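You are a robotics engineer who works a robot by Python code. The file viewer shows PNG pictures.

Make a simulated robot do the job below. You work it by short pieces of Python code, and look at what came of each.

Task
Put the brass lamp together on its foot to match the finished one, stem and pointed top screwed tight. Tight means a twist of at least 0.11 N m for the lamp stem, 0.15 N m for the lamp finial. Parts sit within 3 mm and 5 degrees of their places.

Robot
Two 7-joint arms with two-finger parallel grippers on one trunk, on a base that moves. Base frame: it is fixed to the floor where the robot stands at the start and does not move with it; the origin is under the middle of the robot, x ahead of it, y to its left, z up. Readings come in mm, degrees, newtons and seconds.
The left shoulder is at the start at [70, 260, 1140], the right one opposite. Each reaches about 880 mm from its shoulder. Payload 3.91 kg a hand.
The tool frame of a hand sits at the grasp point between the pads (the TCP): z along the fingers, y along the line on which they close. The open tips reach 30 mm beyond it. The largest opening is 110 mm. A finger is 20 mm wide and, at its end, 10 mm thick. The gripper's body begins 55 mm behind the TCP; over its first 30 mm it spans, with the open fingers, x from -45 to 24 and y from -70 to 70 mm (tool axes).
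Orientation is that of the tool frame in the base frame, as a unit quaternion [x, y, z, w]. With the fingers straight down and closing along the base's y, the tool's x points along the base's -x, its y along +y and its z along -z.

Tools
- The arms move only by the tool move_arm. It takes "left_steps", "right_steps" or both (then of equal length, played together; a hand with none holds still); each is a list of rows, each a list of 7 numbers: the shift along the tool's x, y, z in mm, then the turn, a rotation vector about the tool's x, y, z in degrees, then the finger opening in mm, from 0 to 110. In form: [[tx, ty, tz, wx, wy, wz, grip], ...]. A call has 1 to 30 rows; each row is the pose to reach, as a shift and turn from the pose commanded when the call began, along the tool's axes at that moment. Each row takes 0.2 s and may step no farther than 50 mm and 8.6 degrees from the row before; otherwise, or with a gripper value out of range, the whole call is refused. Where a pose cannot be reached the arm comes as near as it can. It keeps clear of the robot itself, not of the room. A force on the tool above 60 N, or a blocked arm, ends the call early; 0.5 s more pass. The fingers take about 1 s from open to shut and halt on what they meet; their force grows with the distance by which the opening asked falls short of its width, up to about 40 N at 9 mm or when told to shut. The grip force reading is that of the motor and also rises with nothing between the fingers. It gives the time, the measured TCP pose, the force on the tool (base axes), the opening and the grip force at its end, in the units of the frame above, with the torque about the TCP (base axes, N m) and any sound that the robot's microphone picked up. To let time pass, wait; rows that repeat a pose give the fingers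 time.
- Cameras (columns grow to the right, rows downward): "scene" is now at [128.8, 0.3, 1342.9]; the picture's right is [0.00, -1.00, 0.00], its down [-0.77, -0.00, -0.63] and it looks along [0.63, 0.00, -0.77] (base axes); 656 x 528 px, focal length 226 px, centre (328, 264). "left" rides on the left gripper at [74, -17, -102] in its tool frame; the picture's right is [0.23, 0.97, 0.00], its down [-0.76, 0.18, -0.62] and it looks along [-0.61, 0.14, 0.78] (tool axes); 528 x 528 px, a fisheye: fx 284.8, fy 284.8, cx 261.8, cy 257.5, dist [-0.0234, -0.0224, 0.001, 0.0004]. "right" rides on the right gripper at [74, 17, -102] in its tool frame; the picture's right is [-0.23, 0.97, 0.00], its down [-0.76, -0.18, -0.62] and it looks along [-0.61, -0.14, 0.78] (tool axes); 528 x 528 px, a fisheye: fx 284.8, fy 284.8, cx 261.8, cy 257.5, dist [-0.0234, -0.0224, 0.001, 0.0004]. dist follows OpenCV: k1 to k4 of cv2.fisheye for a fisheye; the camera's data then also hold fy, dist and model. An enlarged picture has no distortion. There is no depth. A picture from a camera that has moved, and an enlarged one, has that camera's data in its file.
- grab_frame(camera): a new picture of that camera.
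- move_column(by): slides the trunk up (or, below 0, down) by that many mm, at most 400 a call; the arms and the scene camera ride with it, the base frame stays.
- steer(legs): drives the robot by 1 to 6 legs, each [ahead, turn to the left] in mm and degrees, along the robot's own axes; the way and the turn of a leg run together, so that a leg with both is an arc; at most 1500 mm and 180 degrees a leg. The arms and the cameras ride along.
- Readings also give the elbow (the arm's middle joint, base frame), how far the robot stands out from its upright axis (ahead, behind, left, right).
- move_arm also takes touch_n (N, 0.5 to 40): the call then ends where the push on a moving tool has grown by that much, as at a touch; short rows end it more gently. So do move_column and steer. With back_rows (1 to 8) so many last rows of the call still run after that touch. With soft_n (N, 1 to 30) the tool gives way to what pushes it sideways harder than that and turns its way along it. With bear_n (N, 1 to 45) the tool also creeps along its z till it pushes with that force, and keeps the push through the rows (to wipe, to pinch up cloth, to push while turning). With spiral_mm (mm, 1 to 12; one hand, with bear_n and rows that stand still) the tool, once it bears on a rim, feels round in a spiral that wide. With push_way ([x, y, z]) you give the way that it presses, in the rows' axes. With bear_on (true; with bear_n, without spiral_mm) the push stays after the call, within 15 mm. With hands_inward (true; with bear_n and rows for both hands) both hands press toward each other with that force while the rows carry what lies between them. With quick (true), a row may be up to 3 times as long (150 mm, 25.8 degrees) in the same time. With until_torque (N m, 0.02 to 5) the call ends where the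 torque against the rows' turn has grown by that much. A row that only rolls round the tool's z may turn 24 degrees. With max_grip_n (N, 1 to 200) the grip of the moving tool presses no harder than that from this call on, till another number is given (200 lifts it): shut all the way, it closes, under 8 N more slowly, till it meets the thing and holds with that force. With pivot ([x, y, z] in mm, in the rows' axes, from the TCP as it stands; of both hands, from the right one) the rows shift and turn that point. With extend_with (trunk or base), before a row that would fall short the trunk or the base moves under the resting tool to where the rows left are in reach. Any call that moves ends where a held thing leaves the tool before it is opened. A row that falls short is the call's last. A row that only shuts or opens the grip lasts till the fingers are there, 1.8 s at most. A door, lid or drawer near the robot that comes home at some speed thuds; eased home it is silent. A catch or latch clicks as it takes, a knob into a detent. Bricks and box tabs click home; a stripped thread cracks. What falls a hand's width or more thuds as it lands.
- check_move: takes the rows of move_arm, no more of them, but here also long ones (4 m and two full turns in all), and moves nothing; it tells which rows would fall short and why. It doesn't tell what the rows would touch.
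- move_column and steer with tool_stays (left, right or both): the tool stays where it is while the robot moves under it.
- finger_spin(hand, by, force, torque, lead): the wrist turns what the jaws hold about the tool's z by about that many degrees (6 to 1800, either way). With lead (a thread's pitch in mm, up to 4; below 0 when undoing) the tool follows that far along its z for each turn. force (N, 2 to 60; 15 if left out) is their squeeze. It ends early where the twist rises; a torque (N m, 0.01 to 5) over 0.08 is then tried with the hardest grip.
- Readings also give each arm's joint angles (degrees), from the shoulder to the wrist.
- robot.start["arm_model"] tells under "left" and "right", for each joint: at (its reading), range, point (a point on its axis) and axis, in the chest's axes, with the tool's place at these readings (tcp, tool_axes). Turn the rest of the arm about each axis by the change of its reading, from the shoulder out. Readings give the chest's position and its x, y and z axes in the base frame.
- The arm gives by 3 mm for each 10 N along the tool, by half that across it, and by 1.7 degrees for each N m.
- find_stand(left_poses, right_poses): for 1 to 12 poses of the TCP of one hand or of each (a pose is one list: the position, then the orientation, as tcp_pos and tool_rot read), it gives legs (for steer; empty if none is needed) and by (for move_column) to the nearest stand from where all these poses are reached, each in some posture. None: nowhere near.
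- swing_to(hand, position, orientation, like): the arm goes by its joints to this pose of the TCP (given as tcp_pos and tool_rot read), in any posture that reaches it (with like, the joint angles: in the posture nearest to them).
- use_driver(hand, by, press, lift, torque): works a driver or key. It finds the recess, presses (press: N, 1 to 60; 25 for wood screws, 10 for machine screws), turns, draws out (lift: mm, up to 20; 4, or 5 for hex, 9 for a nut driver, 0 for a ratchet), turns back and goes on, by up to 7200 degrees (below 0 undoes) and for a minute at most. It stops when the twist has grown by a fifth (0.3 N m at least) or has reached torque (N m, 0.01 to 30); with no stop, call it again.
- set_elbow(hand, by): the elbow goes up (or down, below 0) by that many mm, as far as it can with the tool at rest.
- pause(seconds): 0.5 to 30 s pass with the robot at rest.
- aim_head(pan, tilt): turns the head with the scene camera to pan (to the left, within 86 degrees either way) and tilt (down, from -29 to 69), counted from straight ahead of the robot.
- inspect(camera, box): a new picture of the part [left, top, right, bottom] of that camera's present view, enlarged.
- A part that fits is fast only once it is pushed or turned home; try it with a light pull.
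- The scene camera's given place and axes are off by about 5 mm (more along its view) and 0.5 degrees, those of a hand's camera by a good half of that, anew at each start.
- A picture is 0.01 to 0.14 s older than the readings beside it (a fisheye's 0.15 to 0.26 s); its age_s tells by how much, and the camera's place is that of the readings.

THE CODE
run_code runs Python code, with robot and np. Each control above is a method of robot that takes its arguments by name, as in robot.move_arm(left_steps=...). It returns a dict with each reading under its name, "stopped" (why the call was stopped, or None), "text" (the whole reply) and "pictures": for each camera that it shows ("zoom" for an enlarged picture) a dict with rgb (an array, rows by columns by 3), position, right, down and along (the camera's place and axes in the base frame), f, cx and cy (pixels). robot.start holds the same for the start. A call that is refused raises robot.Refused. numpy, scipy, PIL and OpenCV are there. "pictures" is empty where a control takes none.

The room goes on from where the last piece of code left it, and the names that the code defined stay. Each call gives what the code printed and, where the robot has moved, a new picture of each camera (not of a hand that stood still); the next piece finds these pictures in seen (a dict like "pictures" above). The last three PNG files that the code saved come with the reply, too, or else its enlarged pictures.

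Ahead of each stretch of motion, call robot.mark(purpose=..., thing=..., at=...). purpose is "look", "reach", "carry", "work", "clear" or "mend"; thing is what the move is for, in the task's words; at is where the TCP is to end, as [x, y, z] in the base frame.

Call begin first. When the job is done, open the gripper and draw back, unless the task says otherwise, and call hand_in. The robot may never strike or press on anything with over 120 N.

Request:
begin()

```text
The code runs in /workdir/runs/start0.
t: 0.0
left_tcp_pos: [557.9, 301.6, 1074.7]
left_tool_rot: [0.0, 1.0, 0.0, 0.0]
left_wrist_force: [-0.3, 1.0, 0.7]
left_moment: [0.0, -0.04, 0.02]
left_finger_gap: 110.0
left_gripper_force: 0.0
left_joint angles: [127.5, 30.6, -118.9, 88.0, -83.6, 31.8, 141.0]
left_elbow: [346.8, 428.9, 1333.5]
right_tcp_pos: [357.6, -147.8, 1077.5]
right_tool_rot: [0.001, 1.0, 0.0, 0.0]
right_wrist_force: [-0.5, 0.5, 0.1]
right_moment: [0.01, 0.0, 0.0]
right_finger_gap: 110.2
right_gripper_force: 0.1
right_joint angles: [128.7, 25.4, -91.3, 133.8, -75.0, 35.4, -157.2]
right_elbow: [348.7, -396.9, 1360.7]
trunk travel left (down, up): [-650.0, 290.0]
robot x, y, heading: [3.1, -3.4, 0.1]
stands out: [611.0, 284.0, 512.0, 458.0]
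chest position: [-0.0, 0.9, 1139.8]
chest axes: [[1.0, 0.0, -0.0002], [0.0, 1.0, 0.0], [0.0002, 0.0, 1.0]]
head pan, tilt: [0.2, 50.7]
at 0 s; pictures: scene, right, left
```

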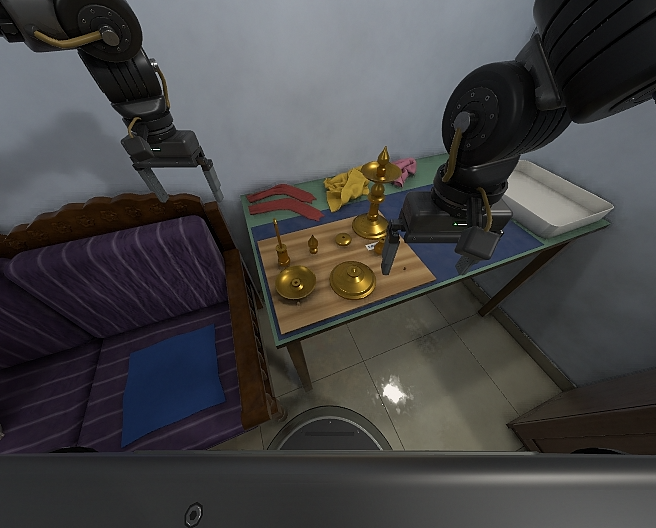

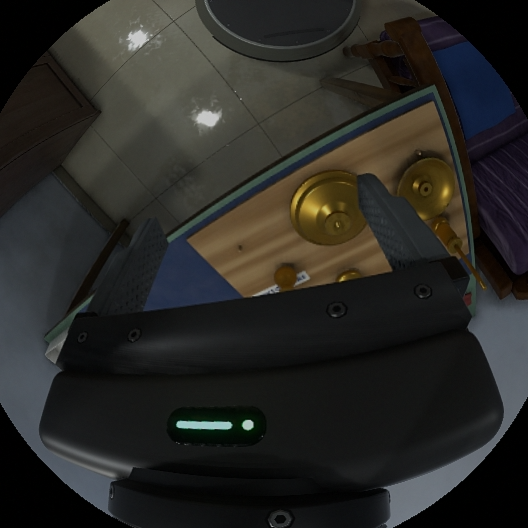

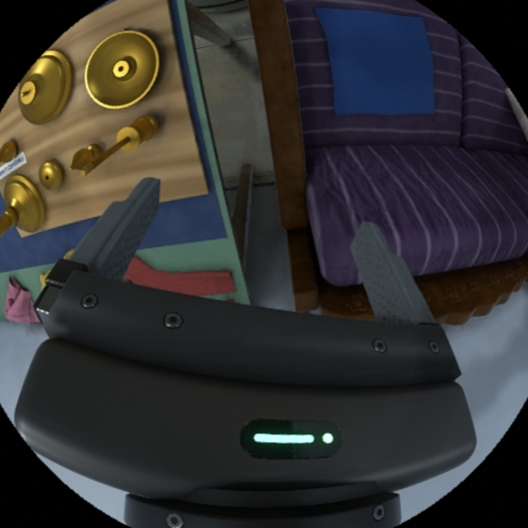

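```python
from PIL import Image
import cv2, os
print(robot.start.keys())
print(robot.start['pictures']['scene'].keys())
r1=robot.inspect(camera="scene", box=[250,130,450,330])
r2=robot.inspect(camera="scene", box=[260,210,360,310])
r3=robot.inspect(camera="scene", box=[325,140,435,250])
for r in (r1,r2,r3):
    p=r['pictures']['zoom']; print({k:(v if k!='rgb' else v.shape) for k,v in p.items()})
print(robot.start['arm_model'])
```

```text
dict_keys(['stopped', 'text', 't', 'left_tcp_pos', 'left_tool_rot', 'left_wrist_force', 'left_moment', 'left_finger_gap', 'left_gripper_force', 'left_joint angles', 'left_elbow', 'right_tcp_pos', 'right_tool_rot', 'right_wrist_force', 'right_moment', 'right_finger_gap', 'right_gripper_force', 'right_joint angles', 'right_elbow', 'trunk travel left (down, up)', 'robot x, y, heading', 'stands out', 'chest position', 'chest axes', 'head pan, tilt', 'pictures', 'arm_model'])
dict_keys(['position', 'right', 'down', 'along', 'f', 'cx', 'cy', 'age_s', 'rgb'])
{'position': array([1.2880e+02, 3.0000e-01, 1.3429e+03]), 'right': array([ 0.0038, -1.    ,  0.    ]), 'down': array([-0.7736, -0.003 , -0.6337]), 'along': array([ 0.6337,  0.0024, -0.7736]), 'f': 598.0, 'cx': 269.9, 'cy': 353.8, 'age_s': 0.035, 'rgb': (528, 656, 3)}
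{'position': array([1.2880e+02, 3.0000e-01, 1.3429e+03]), 'right': array([ 0.0038, -1.    ,  0.    ]), 'down': array([-0.7736, -0.003 , -0.6337]), 'along': array([ 0.6337,  0.0024, -0.7736]), 'f': 1196.0, 'cx': 423.0, 'cy': 285.1, 'age_s': 0.035, 'rgb': (528, 656, 3)}
{'position': array([1.2880e+02, 3.0000e-01, 1.3429e+03]), 'right': array([ 0.0038, -1.    ,  0.    ]), 'down': array([-0.7736, -0.003 , -0.6337]), 'along': array([ 0.6337,  0.0024, -0.7736]), 'f': 1087.3, 'cx': 78.4, 'cy': 595.2, 'age_s': 0.035, 'rgb': (528, 656, 3)}
{'left': {'at': [127.46, 30.59, -118.89, 87.97, -83.65, 31.82, 140.95], 'range': [[-66.0, 170.0], [-23.0, 147.0], [-147.0, 147.0], [2.0, 144.0], [-84.0, 84.0], [-115.0, 115.0], [-172.0, 172.0]], 'point': [[69.8, 187.7, 0.1], [69.8, 260.1, 0.1], [147.4, 317.9, 59.5], [348.4, 429.3, 194.8], [524.7, 275.3, 189.3], [556.4, 301.0, 123.5], [556.5, 301.0, 68.5]], 'axis': [[0.0, -1.0, 0.0], [-0.6083, 0.0, 0.7937], [-0.6832, -0.5089, -0.5237], [0.3374, 0.416, -0.8445], [-0.6598, -0.5353, -0.5273], [-0.63, 0.7766, -0.0002], [-0.0002, 0.0, 1.0]], 'slides': [False, False, False, False, False, False, False], 'tcp': [556.5, 301.0, -66.5], 'tool_axes': [[-1.0, 0.0, -0.0002], [0.0, 1.0, 0.0], [0.0002, 0.0, -1.0]]}, 'right': {'at': [128.69, 25.44, -91.34, 133.76, -75.03, 35.43, -157.2], 'range': [[-66.0, 170.0], [-23.0, 147.0], [-147.0, 147.0], [2.0, 144.0], [-84.0, 84.0], [-115.0, 115.0], [-172.0, 172.0]], 'point': [[69.8, -187.8, 0.1], [69.8, -260.2, 0.1], [149.8, -309.0, 64.2], [347.3, -394.8, 221.5], [316.1, -164.7, 190.8], [357.7, -147.3, 127.7], [357.7, -147.3, 72.7]], 'axis': [[0.0, -1.0, 0.0], [0.6252, 0.0, -0.7805], [0.7048, -0.4296, 0.5646], [-0.6172, 0.021, 0.7865], [0.7509, 0.3141, 0.5809], [-0.3863, 0.9224, 0.0006], [0.0011, 0.0011, -1.0]], 'slides':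 [False, False, False, False, False, False, False], 'tcp': [357.9, -147.1, -62.3], 'tool_axes': [[-1.0, 0.0014, -0.0011], [0.0014, 1.0, 0.0011], [0.0011, 0.0011, -1.0]]}}
at 0 s; pictures: 002_zoom.png, 003_zoom.png, 004_zoom.png
```

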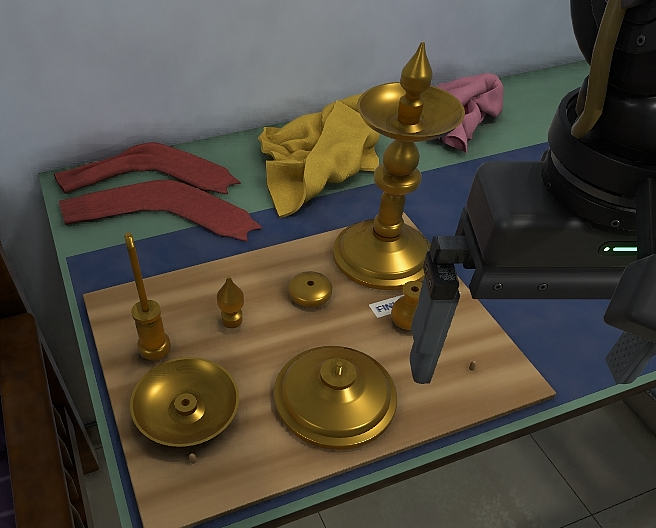

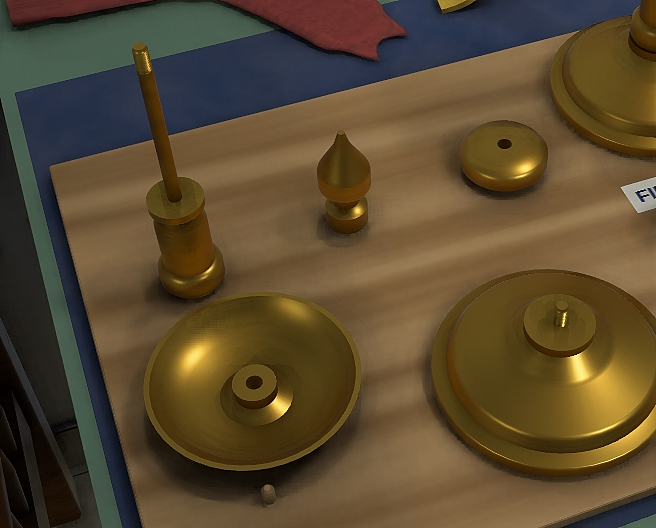

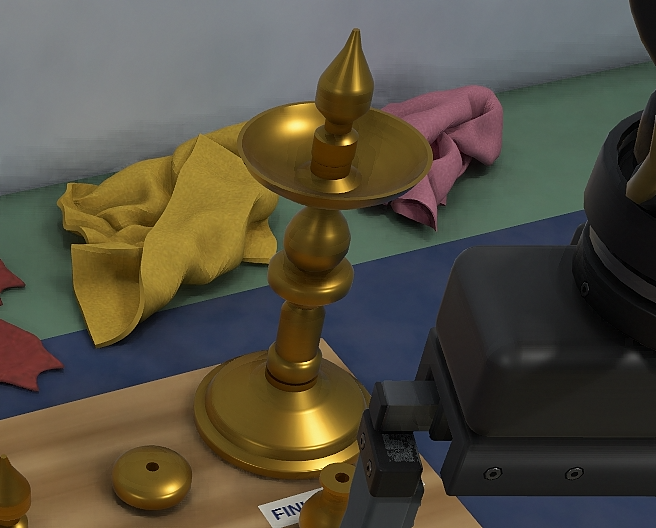

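```python
S0=robot.start['pictures']
for k,p in S0.items(): print(k,{a:(v if a!='rgb' else v.shape) for a,v in p.items()})
r4=robot.inspect(camera="right", box=[220,150,380,310])
r5=robot.inspect(camera="left", box=[0,20,180,250])
r6=robot.inspect(camera="right", box=[370,130,510,300])
for r in (r4,r5,r6):
    p=r['pictures']['zoom']; print({k:(v if k!='rgb' else v.shape) for k,v in p.items()})
```

```text
scene {'position': array([1.2880e+02, 3.0000e-01, 1.3429e+03]), 'right': array([ 0.0038, -1.    ,  0.    ]), 'down': array([-0.7736, -0.003 , -0.6337]), 'along': array([ 0.6337,  0.0024, -0.7736]), 'f': 226.5, 'cx': 328.0, 'cy': 264.0, 'age_s': 0.035, 'rgb': (528, 656, 3)}
right {'position': array([ 284.6, -128.2, 1180.4]), 'right': array([0.2275, 0.9737, 0.0033]), 'down': array([ 0.7615, -0.1802,  0.6226]), 'along': array([ 0.6069, -0.1391, -0.7826]), 'f': 284.8, 'cx': 261.8, 'cy': 257.5, 'fy': 284.8, 'dist': array([-0.0234, -0.0224,  0.001 ,  0.0004]), 'model': 'fisheye', 'age_s': 0.193, 'rgb': (528, 528, 3)}
left {'position': array([ 483.6,  283.9, 1174.5]), 'right': array([-2.269e-01,  9.740e-01, -3.000e-04]), 'down': array([0.7619, 0.1777, 0.6229]), 'along': array([ 0.6067,  0.1411, -0.7823]), 'f': 284.8, 'cx': 261.8, 'cy': 257.5, 'fy': 284.8, 'dist': array([-0.0234, -0.0224,  0.001 ,  0.0004]), 'model': 'fisheye', 'age_s': 0.231, 'rgb': (528, 528, 3)}
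{'position': array([ 284.6, -128.2, 1180.4]), 'right': array([0.2275, 0.9737, 0.0033]), 'down': array([ 0.7615, -0.1802,  0.6226]), 'along': array([ 0.6069, -0.1391, -0.7826]), 'f': 841.2, 'cx': 131.5, 'cy': 359.8, 'age_s': 0.193, 'rgb': (528, 528, 3)}
{'position': array([ 483.6,  283.9, 1174.5]), 'right': array([-2.269e-01,  9.740e-01, -3.000e-04]), 'down': array([0.7619, 0.1777, 0.6229]), 'along': array([ 0.6067,  0.1411, -0.7823]), 'f': 249.3, 'cx': 534.5, 'cy': 534.5, 'age_s': 0.231, 'rgb': (528, 528, 3)}
{'position': array([ 284.6, -128.2, 1180.4]), 'right': array([0.2275, 0.9737, 0.0033]), 'down': array([ 0.7615, -0.1802,  0.6226]), 'along': array([ 0.6069, -0.1391, -0.7826]), 'f': 491.3, 'cx': -199.0, 'cy': 396.6, 'age_s': 0.193, 'rgb': (528, 528, 3)}
at 0 s; pictures: 005_zoom.png, 006_zoom.png, 007_zoom.png
```

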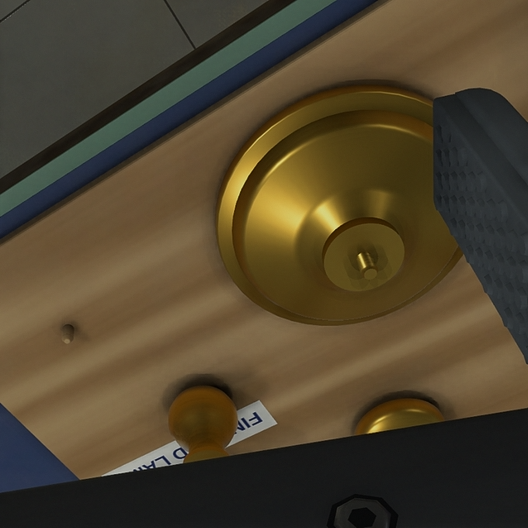

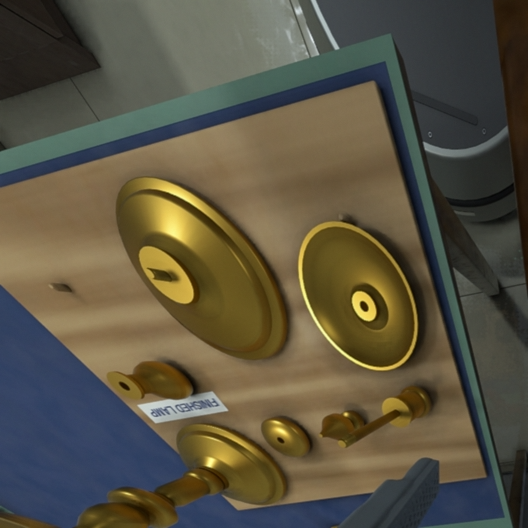

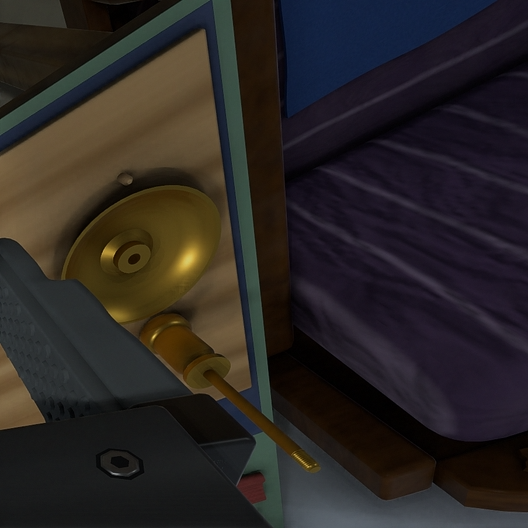

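```python
def ray(p,u,v):
    if p.get('model')=='fisheye':
        K=np.array([[p['f'],0,p['cx']],[0,p['fy'],p['cy']],[0,0,1.]])
        xy=cv2.fisheye.undistortPoints(np.array([[[u,v]]],float),K,np.array(p['dist'],float))[0,0]
        x,y=xy
    else:
        x=(u-p['cx'])/p['f']; y=(v-p['cy'])/p['f']
    d=np.array(p['along'])+x*np.array(p['right'])+y*np.array(p['down'])
    return np.array(p['position'],float), d/np.linalg.norm(d)
def proj(p,X):
    X=np.atleast_2d(np.array(X,float))-np.array(p['position'])
    c=np.stack([X@p['right'],X@p['down'],X@p['along']],1)
    if p.get('model')=='fisheye':
        r=np.hypot(c[:,0],c[:,1]); th=np.arctan2(r,c[:,2]); k=p['dist']
        td=th*(1+k[0]*th**2+k[1]*th**4+k[2]*th**6+k[3]*th**8)
        s=td/np.maximum(r,1e-9)
        return np.stack([p['cx']+p['f']*c[:,0]*s,p['cy']+p['fy']*c[:,1]*s],1)
    return np.stack([p['cx']+p['f']*c[:,0]/c[:,2],p['cy']+p['f']*c[:,1]/c[:,2]],1)
def tri(*obs):
    A=np.zeros((3,3));b=np.zeros(3);R=[]
    for p,u,v in obs:
        o,d=ray(p,u,v);M=np.eye(3)-np.outer(d,d);A+=M;b+=M@o;R.append((o,M))
    X=np.linalg.solve(A,b)
    return X.round(1),[round(float(np.linalg.norm(M@(X-o))),1) for o,M in R]
def onz(p,u,v,z):
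    o,d=ray(p,u,v); return (o+d*(z-o[2])/d[2]).round(1)
Z={}
for n,r in zip(['s_all','s_left','s_fin','r_foot','l_all','r_dish'],(r1,r2,r3,r4,r5,r6)): Z[n]=r['pictures']['zoom']
def zoom(cam,box,name,up=1):
    p=robot.inspect(camera=cam,box=[int(round(b)) for b in box])['pictures']['zoom']; Z[name]=p
    return p
def save(p,name,crop=None,up=1):
    im=Image.fromarray(p['rgb'] if isinstance(p,dict) else p)
    if crop: im=im.crop(crop)
    if up!=1: im=im.resize((int(im.width*up),int(im.height*up)),Image.LANCZOS)
    im.save(name+'.png')
print('foot stud top',tri((Z['s_left'],562,304),(Z['r_foot'],370,274),(Z['l_all'],149,273)))
print('rod tip',tri((Z['s_left'],140,46),(Z['r_dish'],315,468),(Z['l_all'],342,444)))
print('dish hole',tri((Z['s_left'],254.5,382),(Z['r_dish'],134,258),(Z['l_all'],364,306)))
print('disc hole',tri((Z['s_left'],504.5,144),(Z['l_all'],280.5,439.5)))
print('vase hole',tri((Z['s_fin'],342,478),(Z['l_all'],124,385.5)))
print('finial tip',tri((Z['s_left'],340.5,132),(Z['l_all'],321,434)))
print('board corner FL',tri((Z['s_left'],50,166),(Z['l_all'],485,476)))
print('board corner NL',tri((Z['r_dish'],204,27),(Z['l_all'],375,81)))
print('peg1',tri((Z['s_left'],267,490),(Z['r_dish'],126,180),(Z['l_all'],342,218)))
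print('peg2',tri((Z['s_all'],472.5,363),(Z['r_foot'],68,337),(Z['l_all'],52,286)))
zoom('scene',[355,140,415,200],'s_fin_top');zoom('scene',[345,185,405,245],'s_fin_bot');zoom('left',[0,130,70,240],'l_vase')
```

```text
foot stud top (array([519.2, -69. , 848.9]), [2.7, 2.3, 0.8])
rod tip (array([589.3, 141.8, 962.8]), [1.8, 1.9, 0.4])
dish hole (array([500.4,  95.3, 804.6]), [1.8, 1.7, 0.7])
disc hole (array([682.7, -49.1, 807. ]), [1.7, 1.7])
vase hole (array([ 635.8, -168.8,  842.9]), [1.5, 1.5])
finial tip (array([634.8,  50.9, 862.1]), [2.0, 2.0])
board corner FL (array([679.3, 244.8, 791.2]), [0.5, 0.5])
board corner NL (array([354.7, 121.6, 787.7]), [0.8, 0.8])
peg1 (array([438.5,  83.1, 797.2]), [1.0, 1.2, 0.7])
peg2 (array([ 559.3, -230.2,  798.9]), [3.1, 3.6, 1.0])
at 0 s; pictures: 008_zoom.png, 009_zoom.png, 010_zoom.png
```

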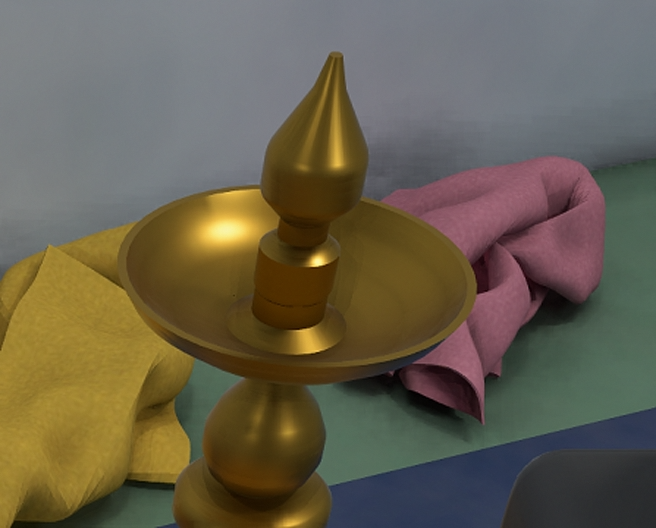

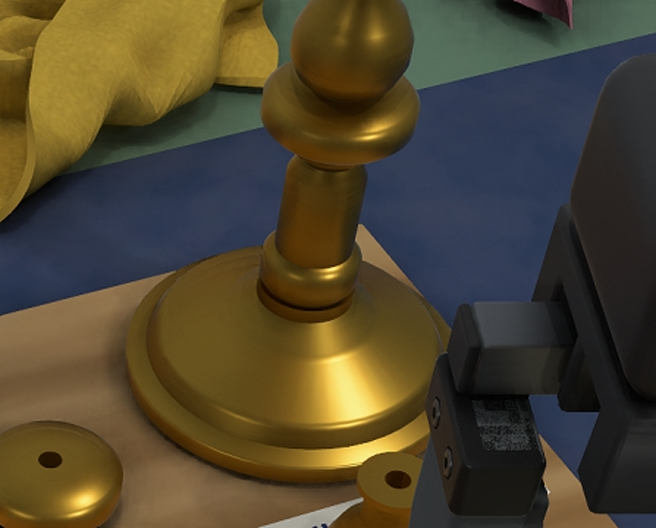

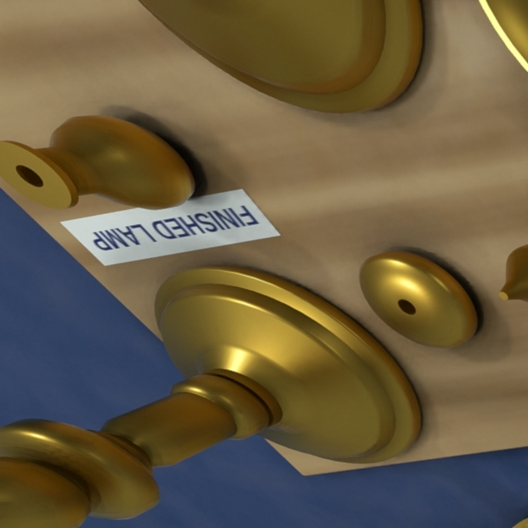

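```python
zoom('scene',[325,255,383,303],'s_foot');zoom('scene',[255,215,325,272],'s_stem');zoom('scene',[268,260,324,308],'s_dish')
```

```text
at 0 s; pictures: 011_zoom.png, 012_zoom.png, 013_zoom.png
```

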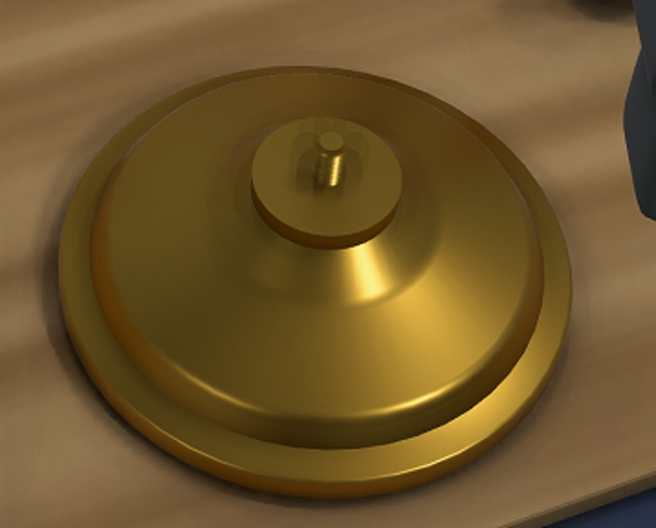

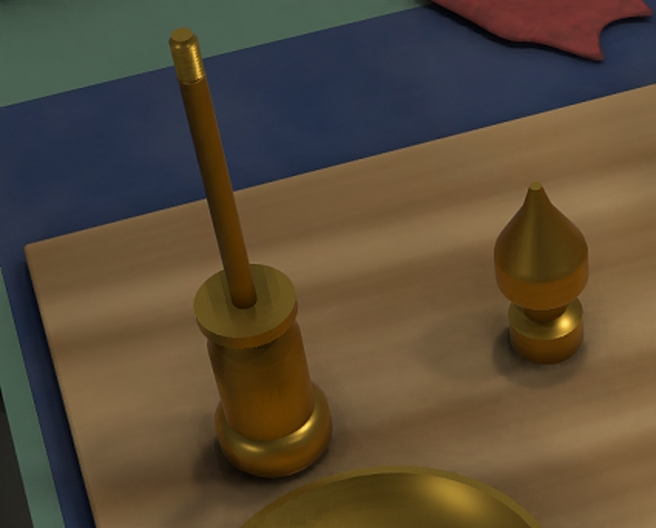

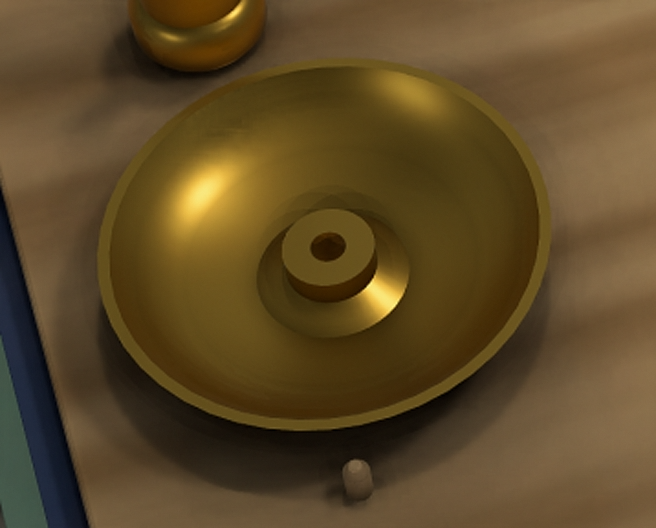

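```python
zoom('scene',[300,222,358,262],'s_fd');zoom('right',[310,195,365,250],'r_stud');zoom('left',[65,105,165,185],'l_stem')
```

```text
at 0 s; pictures: 014_zoom.png, 015_zoom.png, 016_zoom.png
```

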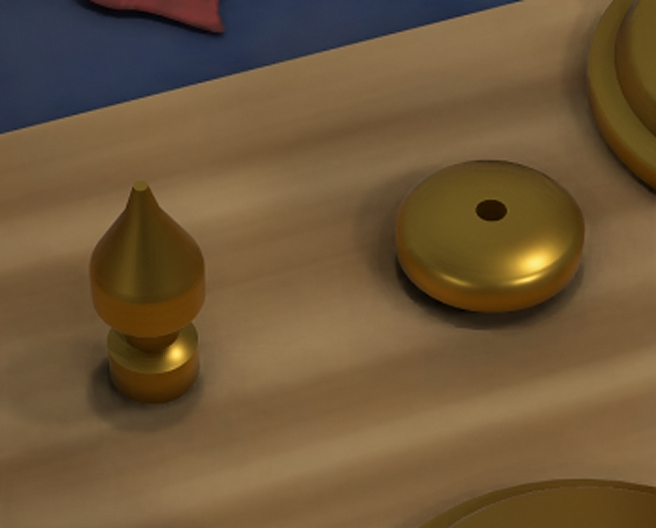

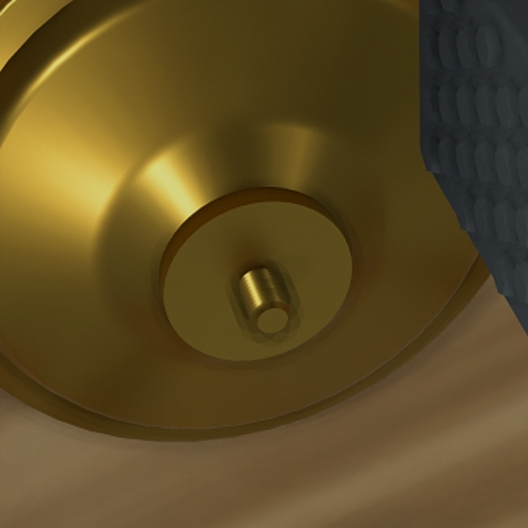

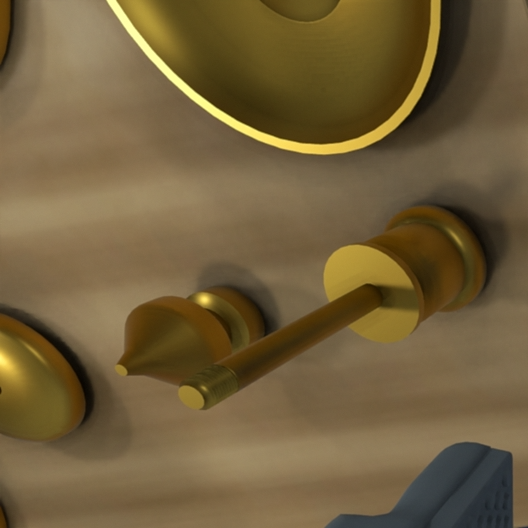

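```python
from scipy.optimize import least_squares
from scipy.spatial.transform import Rotation as Rot
Z['r_raw']=S0['right'];Z['l_raw']=S0['left'];Z['s_raw']=S0['scene']
def corr(p,c):
    # c: 3 shift (camera axes), 3 rot (deg, camera axes)
    M=np.stack([p['right'],p['down'],p['along']],1)
    U,_,Vt=np.linalg.svd(M);M=U@Vt
    q=dict(p);q['position']=np.array(p['position'])+M@c[:3]
    M2=M@Rot.from_rotvec(np.radians(c[3:6])).as_matrix()
    q['right'],q['down'],q['along']=M2.T
    return q
OBS={'rodtop':[('s_stem',182,35),('l_stem',191,396),('r_dish',315,469)],
'collar':[('s_stem',246,301),('l_stem',372,293),('r_dish',207,372)],
'stud':[('s_foot',331,141),('r_stud',272,319),('l_all',149,273)],
'boss':[('s_foot',326.5,176),('r_stud',257.5,281),('l_all',167,275)],
'dish':[('s_dish',328.5,246.5),('r_dish',134,258),('l_all',364,306)],
'disc':[('s_fd',491,210),('l_vase',406.5,306.5)],
'ftip':[('s_fd',140,186),('l_stem',121.5,370)],
'vase':[('s_fin_bot',398,479),('l_vase',29.5,176)],
'cFL':[('s_stem',25,245),('l_all',485,476)],
'cNL':[('r_dish',204,27),('l_all',375,81),('s_raw',281.5,333.5)],
'cFR':[('s_fin_bot',363,225),('l_vase',304,475)],
'cNR':[('s_all',555,395),('r_raw',187,240)],
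'peg1':[('s_dish',356,466),('r_dish',126,181)],
'lab1':[('s_left',621,187),('r_foot',260,401),('l_vase',243,190)],
'lab2':[('s_left',637,214),('r_foot',260,401),('l_vase',243,190)],
}
OBS['lab1']=[('s_left',621,187),('r_foot',277,424),('l_vase',281,236)]
def bundle(OBS,vert,level,verbose=True):
    names=list(OBS)
    X0=np.array([tri(*[(Z[n],u,v) for n,u,v in OBS[k]])[0] for k in names])
    ci={'s':0,'l':1,'r':2}
    def res(x):
        C=x[:18].reshape(3,6);X=dict(zip(names,x[18:].reshape(-1,3)));r=[]
        for k in names:
            for n,u,v in OBS[k]:
                p=corr(Z[n],C[ci[n[0]]]); sig=max(1.0,Z[n]['f']/1200)
                r+=list((proj(p,X[k])[0]-[u,v])/sig)
        r+=list(C[0]/[3,3,5,.3,.3,.3])+list(C[1]/[1.7,1.7,2.7,.2,.2,.2])+list(C[2]/[1.7,1.7,2.7,.2,.2,.2])
        for a,b in vert: r+=list((X[a][:2]-X[b][:2])/0.2)
        for a in level[1:]: r.append((X[a][2]-X[level[0]][2])/0.4)
        return np.array(r)
    s=least_squares(res,np.r_[np.zeros(18),X0.ravel()],loss='soft_l1')
    C=s.x[:18].reshape(3,6);X=dict(zip(names,s.x[18:].reshape(-1,3)))
    if verbose:
        print(C.round(2))
        for k in names: print(k,X[k].round(1),[(n,(proj(corr(Z[n],C[ci[n[0]]]),X[k])[0]-[u,v]).round(1).tolist()) for n,u,v in OBS[k]])
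    return C,X
C,X=bundle(OBS,[('rodtop','collar'),('stud','boss')],['cFL','cNL','cFR','cNR','lab1','lab2'])
```

```text
[[-0.63  0.64  5.55 -0.06 -0.16  0.08]
 [ 0.5  -0.27 -0.71 -0.09  0.    0.06]
 [-0.5   0.69 -0.05 -0.05 -0.07 -0.02]]
rodtop [589.  141.9 962.3] [('s_stem', [0.9, -0.9]), ('l_stem', [-0.0, -0.4]), ('r_dish', [0.2, -0.5])]
collar [589.  141.8 854.9] [('s_stem', [0.2, 0.5]), ('l_stem', [0.1, 0.9]), ('r_dish', [0.3, -0.4])]
stud [518.7 -68.  848.3] [('s_foot', [-0.5, 0.7]), ('r_stud', [0.2, 0.2]), ('l_all', [-0.1, -0.5])]
boss [518.6 -68.  834.1] [('s_foot', [-0.9, 0.4]), ('r_stud', [-0.7, 0.5]), ('l_all', [-0.1, 0.4])]
dish [500.6  95.8 803.7] [('s_dish', [-0.7, -0.2]), ('r_dish', [-0.3, -0.1]), ('l_all', [-0.2, -0.0])]
disc [680.9 -46.5 808.1] [('s_fd', [-0.0, 0.1]), ('l_vase', [-0.0, 0.0])]
ftip [634.7  52.  861.8] [('s_fd', [0.4, -0.9]), ('l_stem', [0.2, -0.2])]
vase [ 633.8 -164.9  844.2] [('s_fin_bot', [-0.2, 0.4]), ('l_vase', [-0.1, 0.2])]
cFL [681.2 247.  787.3] [('s_stem', [0.6, 0.4]), ('l_all', [1.1, 0.4])]
cNL [355.1 121.5 787.2] [('r_dish', [0.3, 0.3]), ('l_all', [-0.5, -0.0]), ('s_raw', [-0.5, 0.5])]
cFR [ 851.4 -191.8  787.1] [('s_fin_bot', [-1.2, -0.4]), ('l_vase', [-0.7, 0.1])]
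cNR [ 523.1 -316.3  787.2] [('s_all', [0.0, -0.1]), ('r_raw', [0.0, -0.1])]
peg1 [440.   83.9 796.2] [('s_dish', [0.2, 0.5]), ('r_dish', [0.2, 0.3])]
lab1 [ 663.1 -121.2  787.3] [('s_left', [0.1, 0.1]), ('r_foot', [-0.0, 0.2]), ('l_vase', [0.1, -0.1])]
lab2 [ 640.4 -129.2  787.4] [('s_left', [0.5, -0.7]), ('r_foot', [-0.3, -0.6]), ('l_vase', [0.7, -0.3])]
at 0 s; pictures: none, as the robot has not moved
```

```python
ci={'s':0,'l':1,'r':2}
def cz(n): return corr(Z[n],C[ci[n[0]]])
def circ(c,r,n=90):
    a=np.linspace(0,2*np.pi,n); return np.stack([c[0]+r*np.cos(a),c[1]+r*np.sin(a),c[2]+0*a],1)
def overlay(p,items,up=1.5,gain=1.0):
    im=cv2.resize(np.clip(p['rgb']*gain,0,255).astype(np.uint8),None,fx=up,fy=up,interpolation=cv2.INTER_CUBIC)
    for pts,col in items:
        uv=(proj(p,pts)+0.5)*up-0.5
        for u,v in uv:
            if abs(u)<5000 and abs(v)<5000: cv2.circle(im,(int(round(u)),int(round(v))),0,col,-1)
    return im
def prof(xy,z0,P,col=(0,255,255),n=120): return [(circ([xy[0],xy[1],z0+h],r,n),col) for r,h in P]
def rad(n,u,v,c):
    # radius and height of the point on the ray nearest to the vertical axis through c
    o,d=ray(cz(n),u,v); t=-((o[:2]-c[:2])@d[:2])/(d[:2]@d[:2]); P=o+t*d
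    return round(float(np.linalg.norm(P[:2]-c[:2])),1),round(float(P[2]-787.2),1)
print('rod',rad('s_stem',205,190,X['rodtop']),rad('s_stem',231,185,X['rodtop']))
print('collar',rad('s_stem',194,305,X['rodtop']),rad('s_stem',297,297,X['rodtop']))
print('stem cyl',rad('s_stem',215,378,X['rodtop']),rad('s_stem',308,362,X['rodtop']))
print('bulge',rad('s_stem',215,435,X['rodtop']),rad('s_stem',332,420,X['rodtop']))
print('fin bulb',rad('s_fd',90,270,X['ftip']),rad('s_fd',205,265,X['ftip']),rad('s_fd',92,298,X['ftip']),'base',rad('s_fd',107,345,X['ftip']),rad('s_fd',199,360,X['ftip']))
print('disc',rad('s_fd',396,235,X['disc']),rad('s_fd',585,240,X['disc']))
print('dish',rad('s_dish',97,265,X['dish']),rad('s_dish',551,225,X['dish']),'boss',rad('s_dish',282,250,X['dish']),rad('s_dish',375,243,X['dish']),'hole',rad('s_dish',311,248,X['dish']))
print('foot',rad('s_foot',58,265,X['stud']),rad('s_foot',572,295,X['stud']),'boss',rad('s_foot',251,172,X['stud']),rad('s_foot',402,182,X['stud']),'stud',rad('s_foot',315,160,X['stud']),rad('s_foot',343,160,X['stud']))
print('vase',rad('r_foot',168,420,X['vase']),rad('r_foot',237,417,X['vase']),'top',rad('s_fin_bot',357,474,X['vase']))
PR={'foot':[(69,0),(69,5),(61,8),(59,16),(29,31),(19,42),(19,47),(3.5,61)],
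'stem':[(15,0),(19,8),(15,16),(15,52),(16.5,64),(16.5,67.7),(4,67.7),(4,175)],
'disc':[(15,0),(28,7),(28,14),(4.7,21)],
'vase':[(12,0),(21,20),(9,46),(13,57)],
'dish':[(12.3,16.5),(12.3,8.5),(20,4),(59.5,22),(4.7,16.5)],
'fin':[(12.5,0),(12.5,13),(7,20),(15.3,32),(15.3,43),(2,74.6)]}
save(overlay(cz('s_foot'),prof(X['stud'],787.2,PR['foot'])),'o1')
save(np.hstack([overlay(cz('s_dish'),prof(X['dish'],787.2,PR['dish'])),overlay(cz('s_fd'),prof(X['ftip'],787.2,PR['fin'])+prof(X['disc'],787.2,PR['disc']))]),'o2')
o,d=ray(cz('s_fin_top'),336,54); Ftip=o+d*(1071-o[2])/d[2]; print(Ftip)
it=[];z=787.2
for k,h in [('foot',47),('stem',67.7),('disc',21),('vase',57),('dish',16.5),('fin',0)]:
    it+=prof(Ftip,z,PR[k],n=70); z+=h
save(np.hstack([overlay(cz('s_fin'),it),overlay(cz('l_vase'),it+prof(X['vase'],787.2,PR['vase']))]),'o3')
```

```text
rod (4.2, 117.2) (3.6, 117.0)
collar (15.9, 71.5) (15.8, 65.3)
stem cyl (15.4, 36.6) (15.0, 34.5)
bulge (20.2, 9.6) (18.9, 3.8)
fin bulb (15.7, 44.5) (16.2, 43.2) (15.9, 33.4) base (13.0, 13.6) (13.0, 4.5)
disc (27.8, 9.6) (28.5, 12.4)
dish (56.8, 40.4) (58.2, 18.2) boss (11.7, 19.5) (12.1, 14.2) hole (4.3, 17.3)
foot (68.1, 7.5) (66.9, 27.1) boss (19.0, 45.4) (19.2, 50.1) stud (3.2, 52.9) (3.7, 54.5)
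vase (21.3, 14.5) (20.6, 17.6) top (14.1, 55.6)
[ 753.50238653 -148.65905086 1071.        ]
at 0 s; pictures: o1.png, o2.png, o3.png
```

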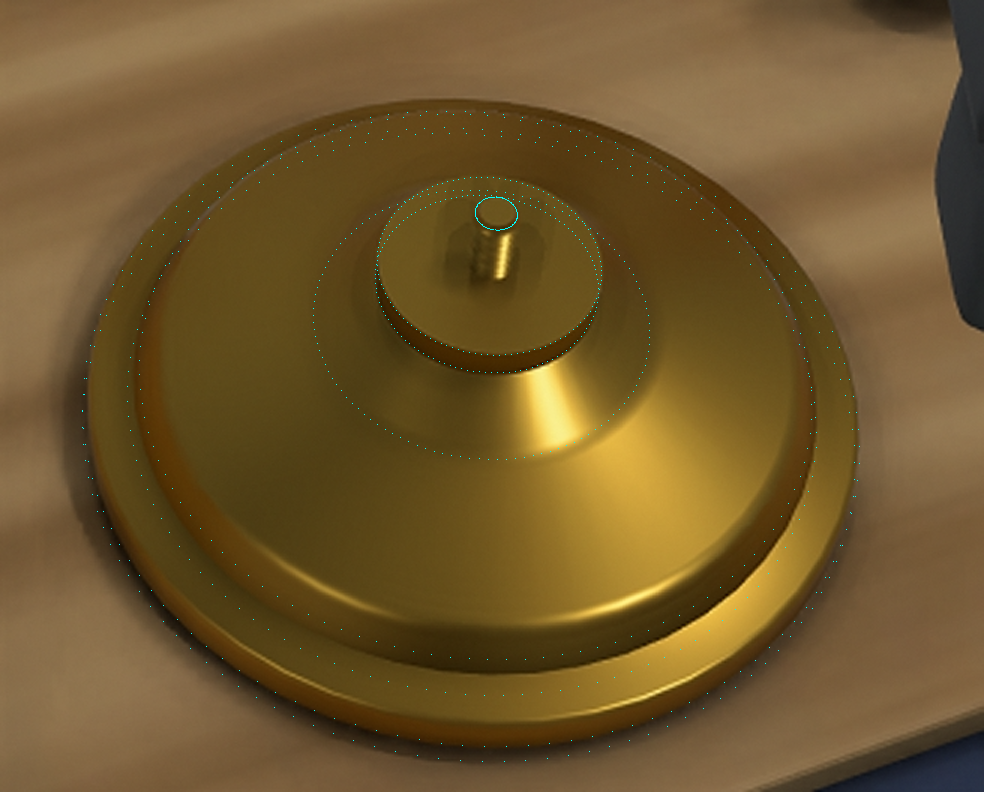

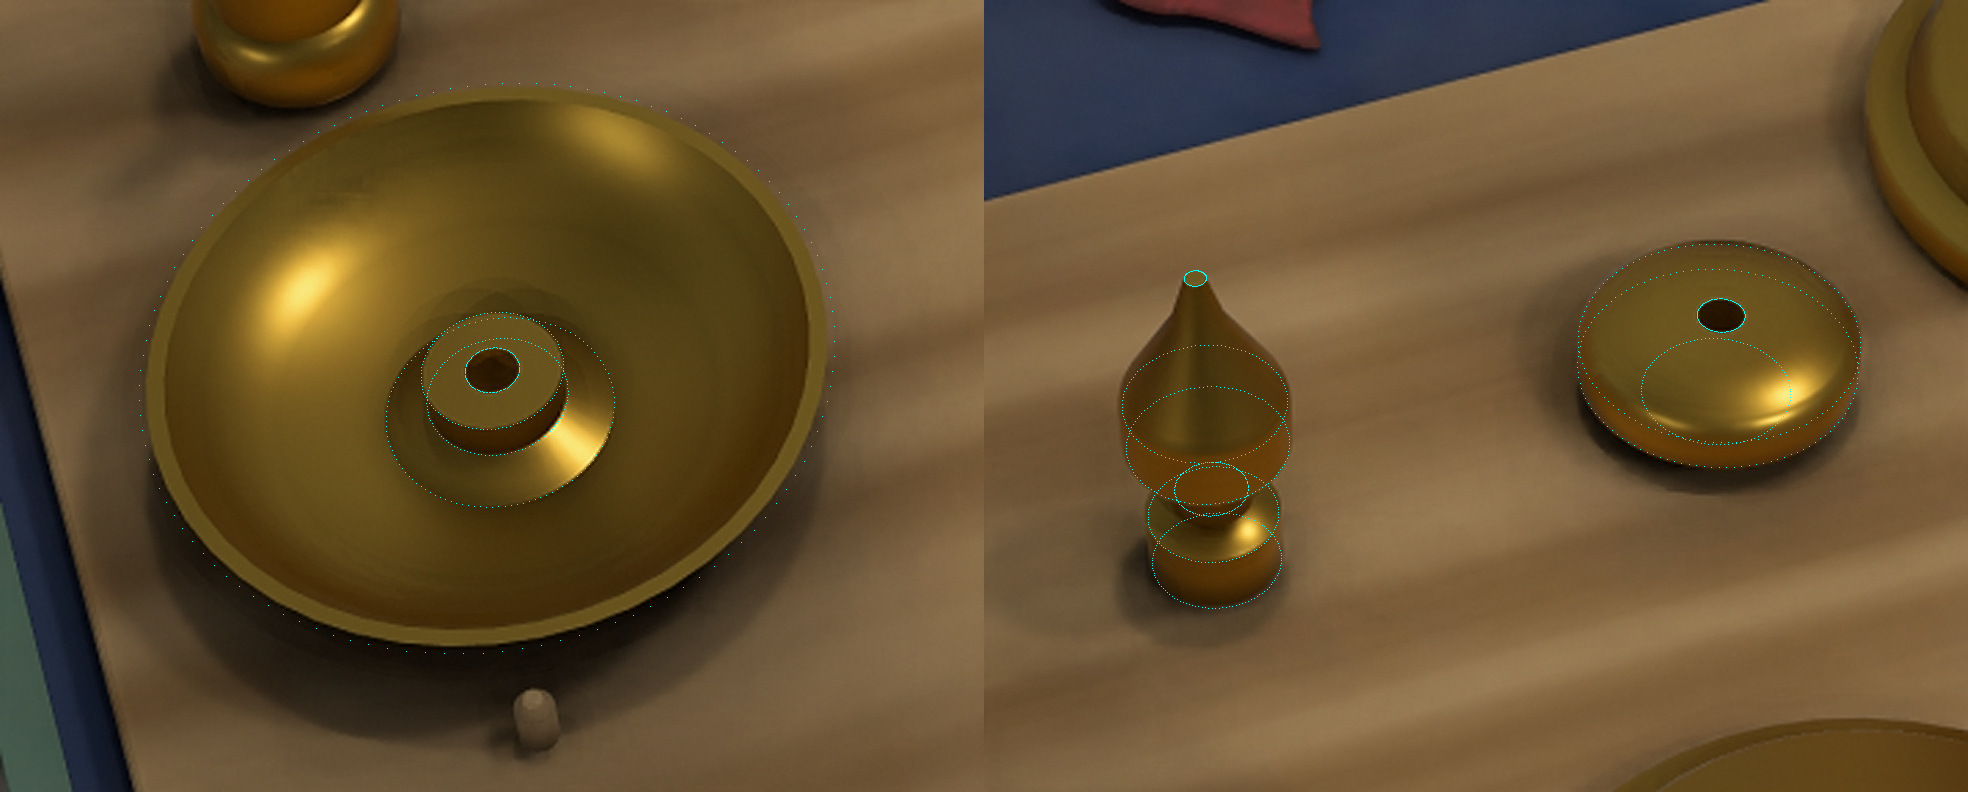

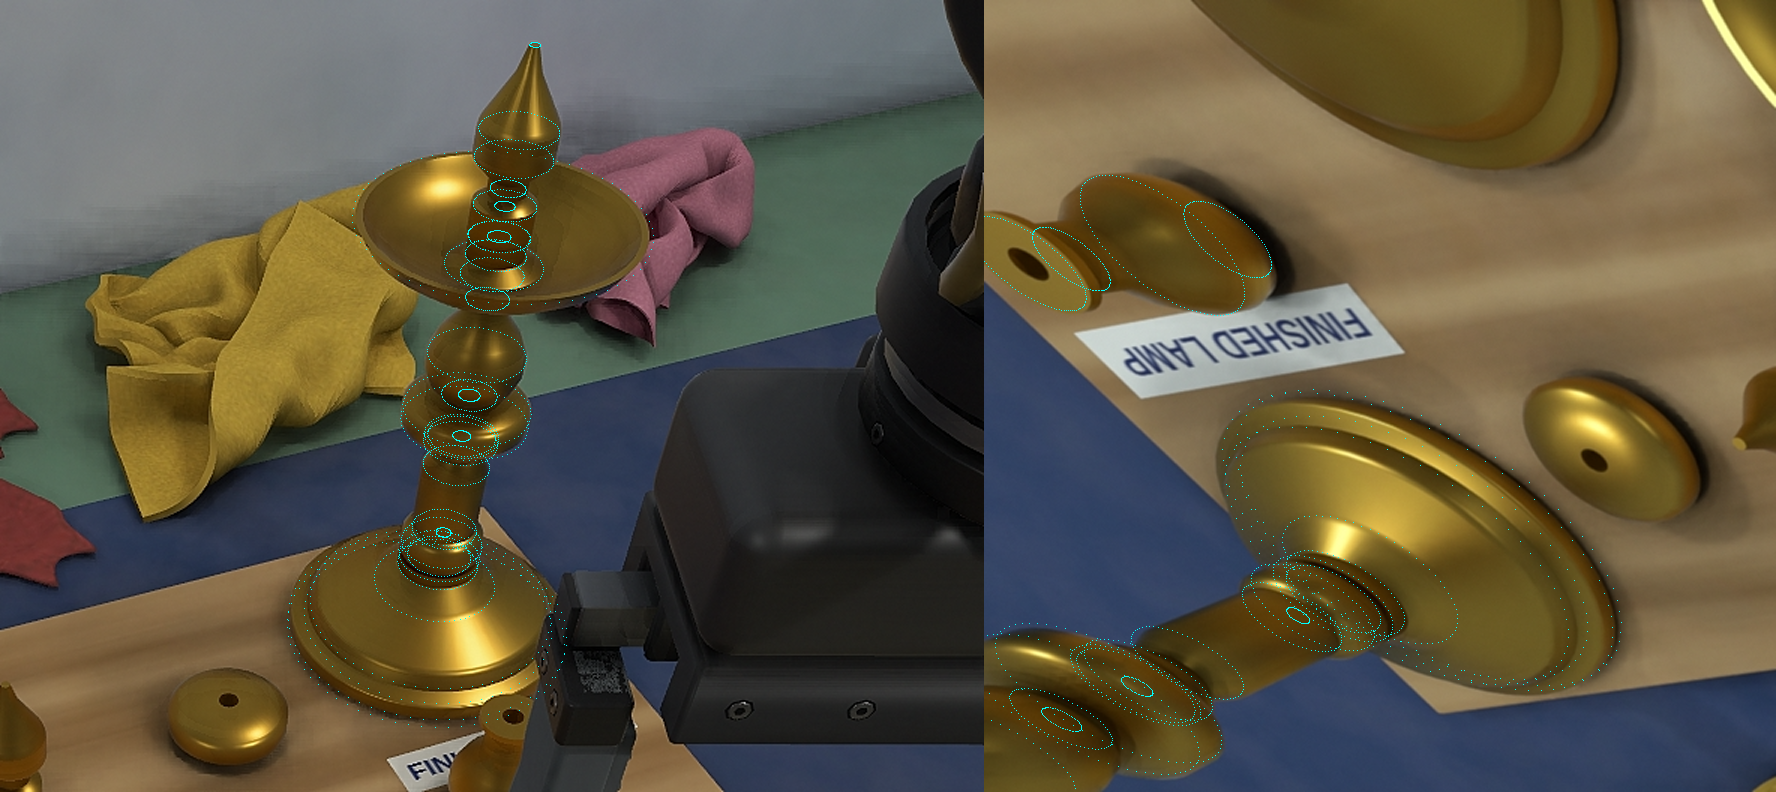

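```python
from scipy.spatial.transform import Slerp
from scipy.interpolate import PchipInterpolator
BZ=787.2
last=robot.start
LOG=[]
def pose(h,r=None):
    r=r or last
    return np.array(r[h+'_tcp_pos'],float),Rot.from_quat(r[h+'_tool_rot'])
def ori(head,tilt):
    # tool x points (horizontally) along heading; fingers lean 'tilt' deg from straight down toward that heading (camera side up)
    a=np.radians(head);t=np.radians(tilt);u=np.array([np.cos(a),np.sin(a),0]);k=np.array([0,0,1.])
    z=np.sin(t)*u-np.cos(t)*k;x=np.cos(t)*u+np.sin(t)*k
    return Rot.from_matrix(np.stack([x,np.cross(z,x),z],1))
def path(h,wps,n=None,step=38,astep=7.0,base=None,g0=None):
    # wps: list of (pos,R,grip); smooth rounded path, eased at both ends
    p0,R0=base if base is not None else pose(h)
    g0=last[h+'_finger_gap'] if g0 is None else g0
    P=[p0]+[np.array(w[0],float) for w in wps];Rs=[R0]+[w[1] for w in wps];G=[min(110,max(0,g0))]+[w[2] for w in wps]
    c=[0]
    for i in range(1,len(P)):
        c.append(c[-1]+max(np.linalg.norm(P[i]-P[i-1])/step,np.degrees((Rs[i-1].inv()*Rs[i]).magnitude())/astep,1e-3))
    c=np.array(c);N=n or max(1,int(np.ceil(c[-1]*1.08+ (1 if c[-1]>1 else 0))))
    w=np.ones(N)
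    if N>=4: w[0]=0.55;w[-1]=0.4;w[-2]=0.8
    s=np.cumsum(w)/w.sum()*c[-1];s[-1]=c[-1];s=np.minimum(s,c[-1])
    pp=PchipInterpolator(c,np.array(P))(s) if len(P)>2 else np.array([P[0]+(P[1]-P[0])*t/c[-1] for t in s])
    rr=Slerp(c,Rot.concatenate(Rs))(s);gg=np.interp(s,c,G)
    return [list(map(float,np.r_[R0.inv().apply(pp[i]-p0),np.degrees((R0.inv()*rr[i]).as_rotvec()),gg[i]])) for i in range(N)]
def both(lw,rw,**k):
    gl=k.pop('gl',None);gr=k.pop('gr',None)
    n=max(len(path('left',lw,**k)),len(path('right',rw,**k)))
    return dict(left_steps=path('left',lw,n=n,g0=gl,**k),right_steps=path('right',rw,n=n,g0=gr,**k))
def upd(r,show=True):
    global last
    last={**last,**r};LOG.append(r)
    if show: print(r['text'])
    return r
def mv(show=True,**k): return upd(robot.move_arm(**k),show)
ST=X['rodtop'][:2].copy(); FT=X['stud'][:2].copy()
RL=ori(180,0)
phi=np.radians(-120);uo=np.array([np.cos(phi),np.sin(phi),0])
RH=ori(60,50)
tipH=np.r_[FT,BZ+21]+uo*50
holdP=tipH-RH.apply([0,0,30])+[0,0,8]
print(holdP)
m=both([([*ST,1020],RL,40)],[(holdP+[0,0,40]+uo*15,RH,30)])
print(len(m['left_steps']))
print(robot.check_move(**m)['text'])
print(robot.check_move(left_steps=path('left',[([*ST,1020],RL,40),([*ST,930],RL,40),([*ST,1010],RL,40),([*FT,1010],RL,40),([*FT,975],RL,40)]))['text'])
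```

```text
[ 482.18065276 -131.21447844  835.48362829]
21
every row is in reach
every row is in reach
at 0 s; pictures: scene
```

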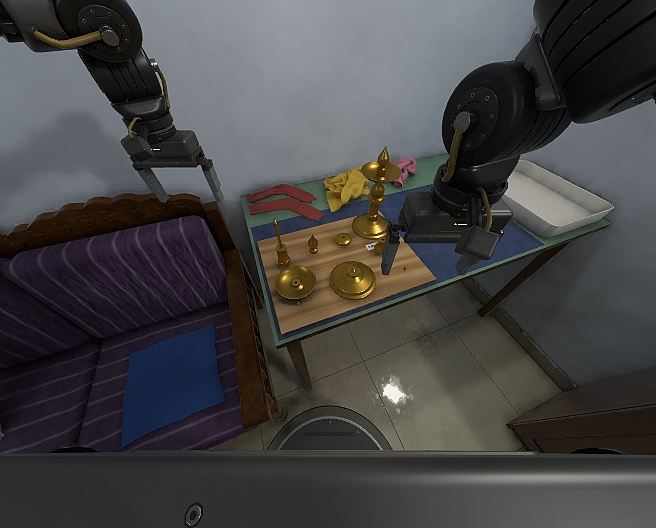

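```python
RL=ori(100,0)
m=both([([*ST,1015],RL,36)],[(holdP+[0,0,22]+uo*8,RH,30)])
print(robot.check_move(**m)['text'])
robot.mark(purpose="reach",thing="lamp stem",at=[float(ST[0]),float(ST[1]),1015.])
r=mv(**m)
```

```text
every row is in reach
t: 5.0
left_tcp_pos: [588.2, 142.3, 1014.1]
left_tool_rot: [0.642, 0.767, 0.0, -0.001]
left_wrist_force: [-0.1, 0.3, 0.3]
left_moment: [0.0, -0.04, -0.01]
left_finger_gap: 36.1
left_gripper_force: 0.0
left_joint angles: [123.6, 9.0, -127.5, 82.9, -62.9, 36.6, 81.8]
left_elbow: [395.6, 296.2, 1335.3]
right_tcp_pos: [479.4, -137.1, 857.3]
right_tool_rot: [0.784, 0.452, 0.367, -0.213]
right_wrist_force: [0.1, -1.1, -0.2]
right_moment: [-0.01, -0.01, 0.04]
right_finger_gap: 30.0
right_gripper_force: 0.1
right_joint angles: [77.9, 51.9, -100.8, 126.0, -24.3, -21.1, -96.1]
right_elbow: [320.5, -538.0, 1078.6]
left joints allow a turn about the tool's z of: [260.0, -100.0]
right joints allow a turn about the tool's z of: [270.0, -70.0]
trunk travel left (down, up): [-650.0, 290.0]
robot x, y, heading: [3.1, -3.4, 0.1]
stands out: [647.0, 284.0, 373.0, 610.0]
chest position: [-0.0, 0.6, 1139.3]
chest axes: [[1.0, 0.0, -0.0002], [0.0, 1.0, 0.0002], [0.0002, -0.0002, 1.0]]
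head pan, tilt: [0.2, 50.7]
at 5 s; pictures: scene, right, left
```

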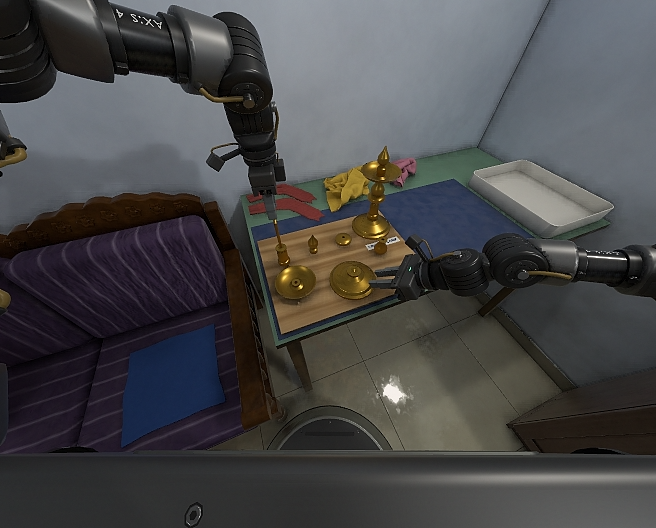

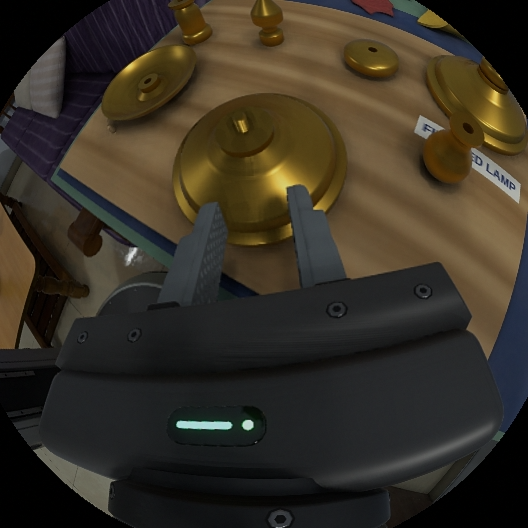

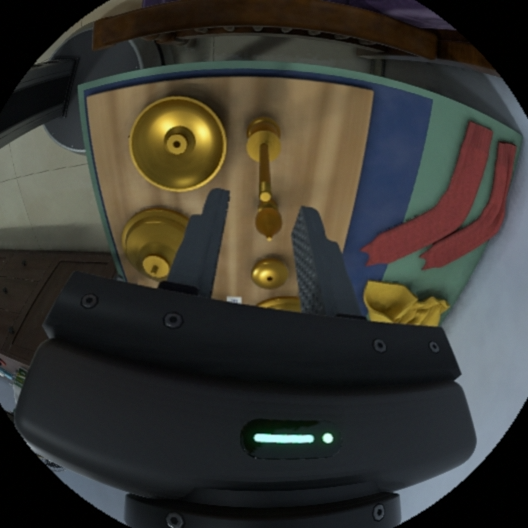

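```python
zoom('left',[225,110,325,295],'l2_a');zoom('right',[205,90,285,170],'r2_stud');zoom('scene',[245,185,320,275],'s2_stem')
```

```text
at 5 s; pictures: 023_zoom.png, 024_zoom.png, 025_zoom.png
```

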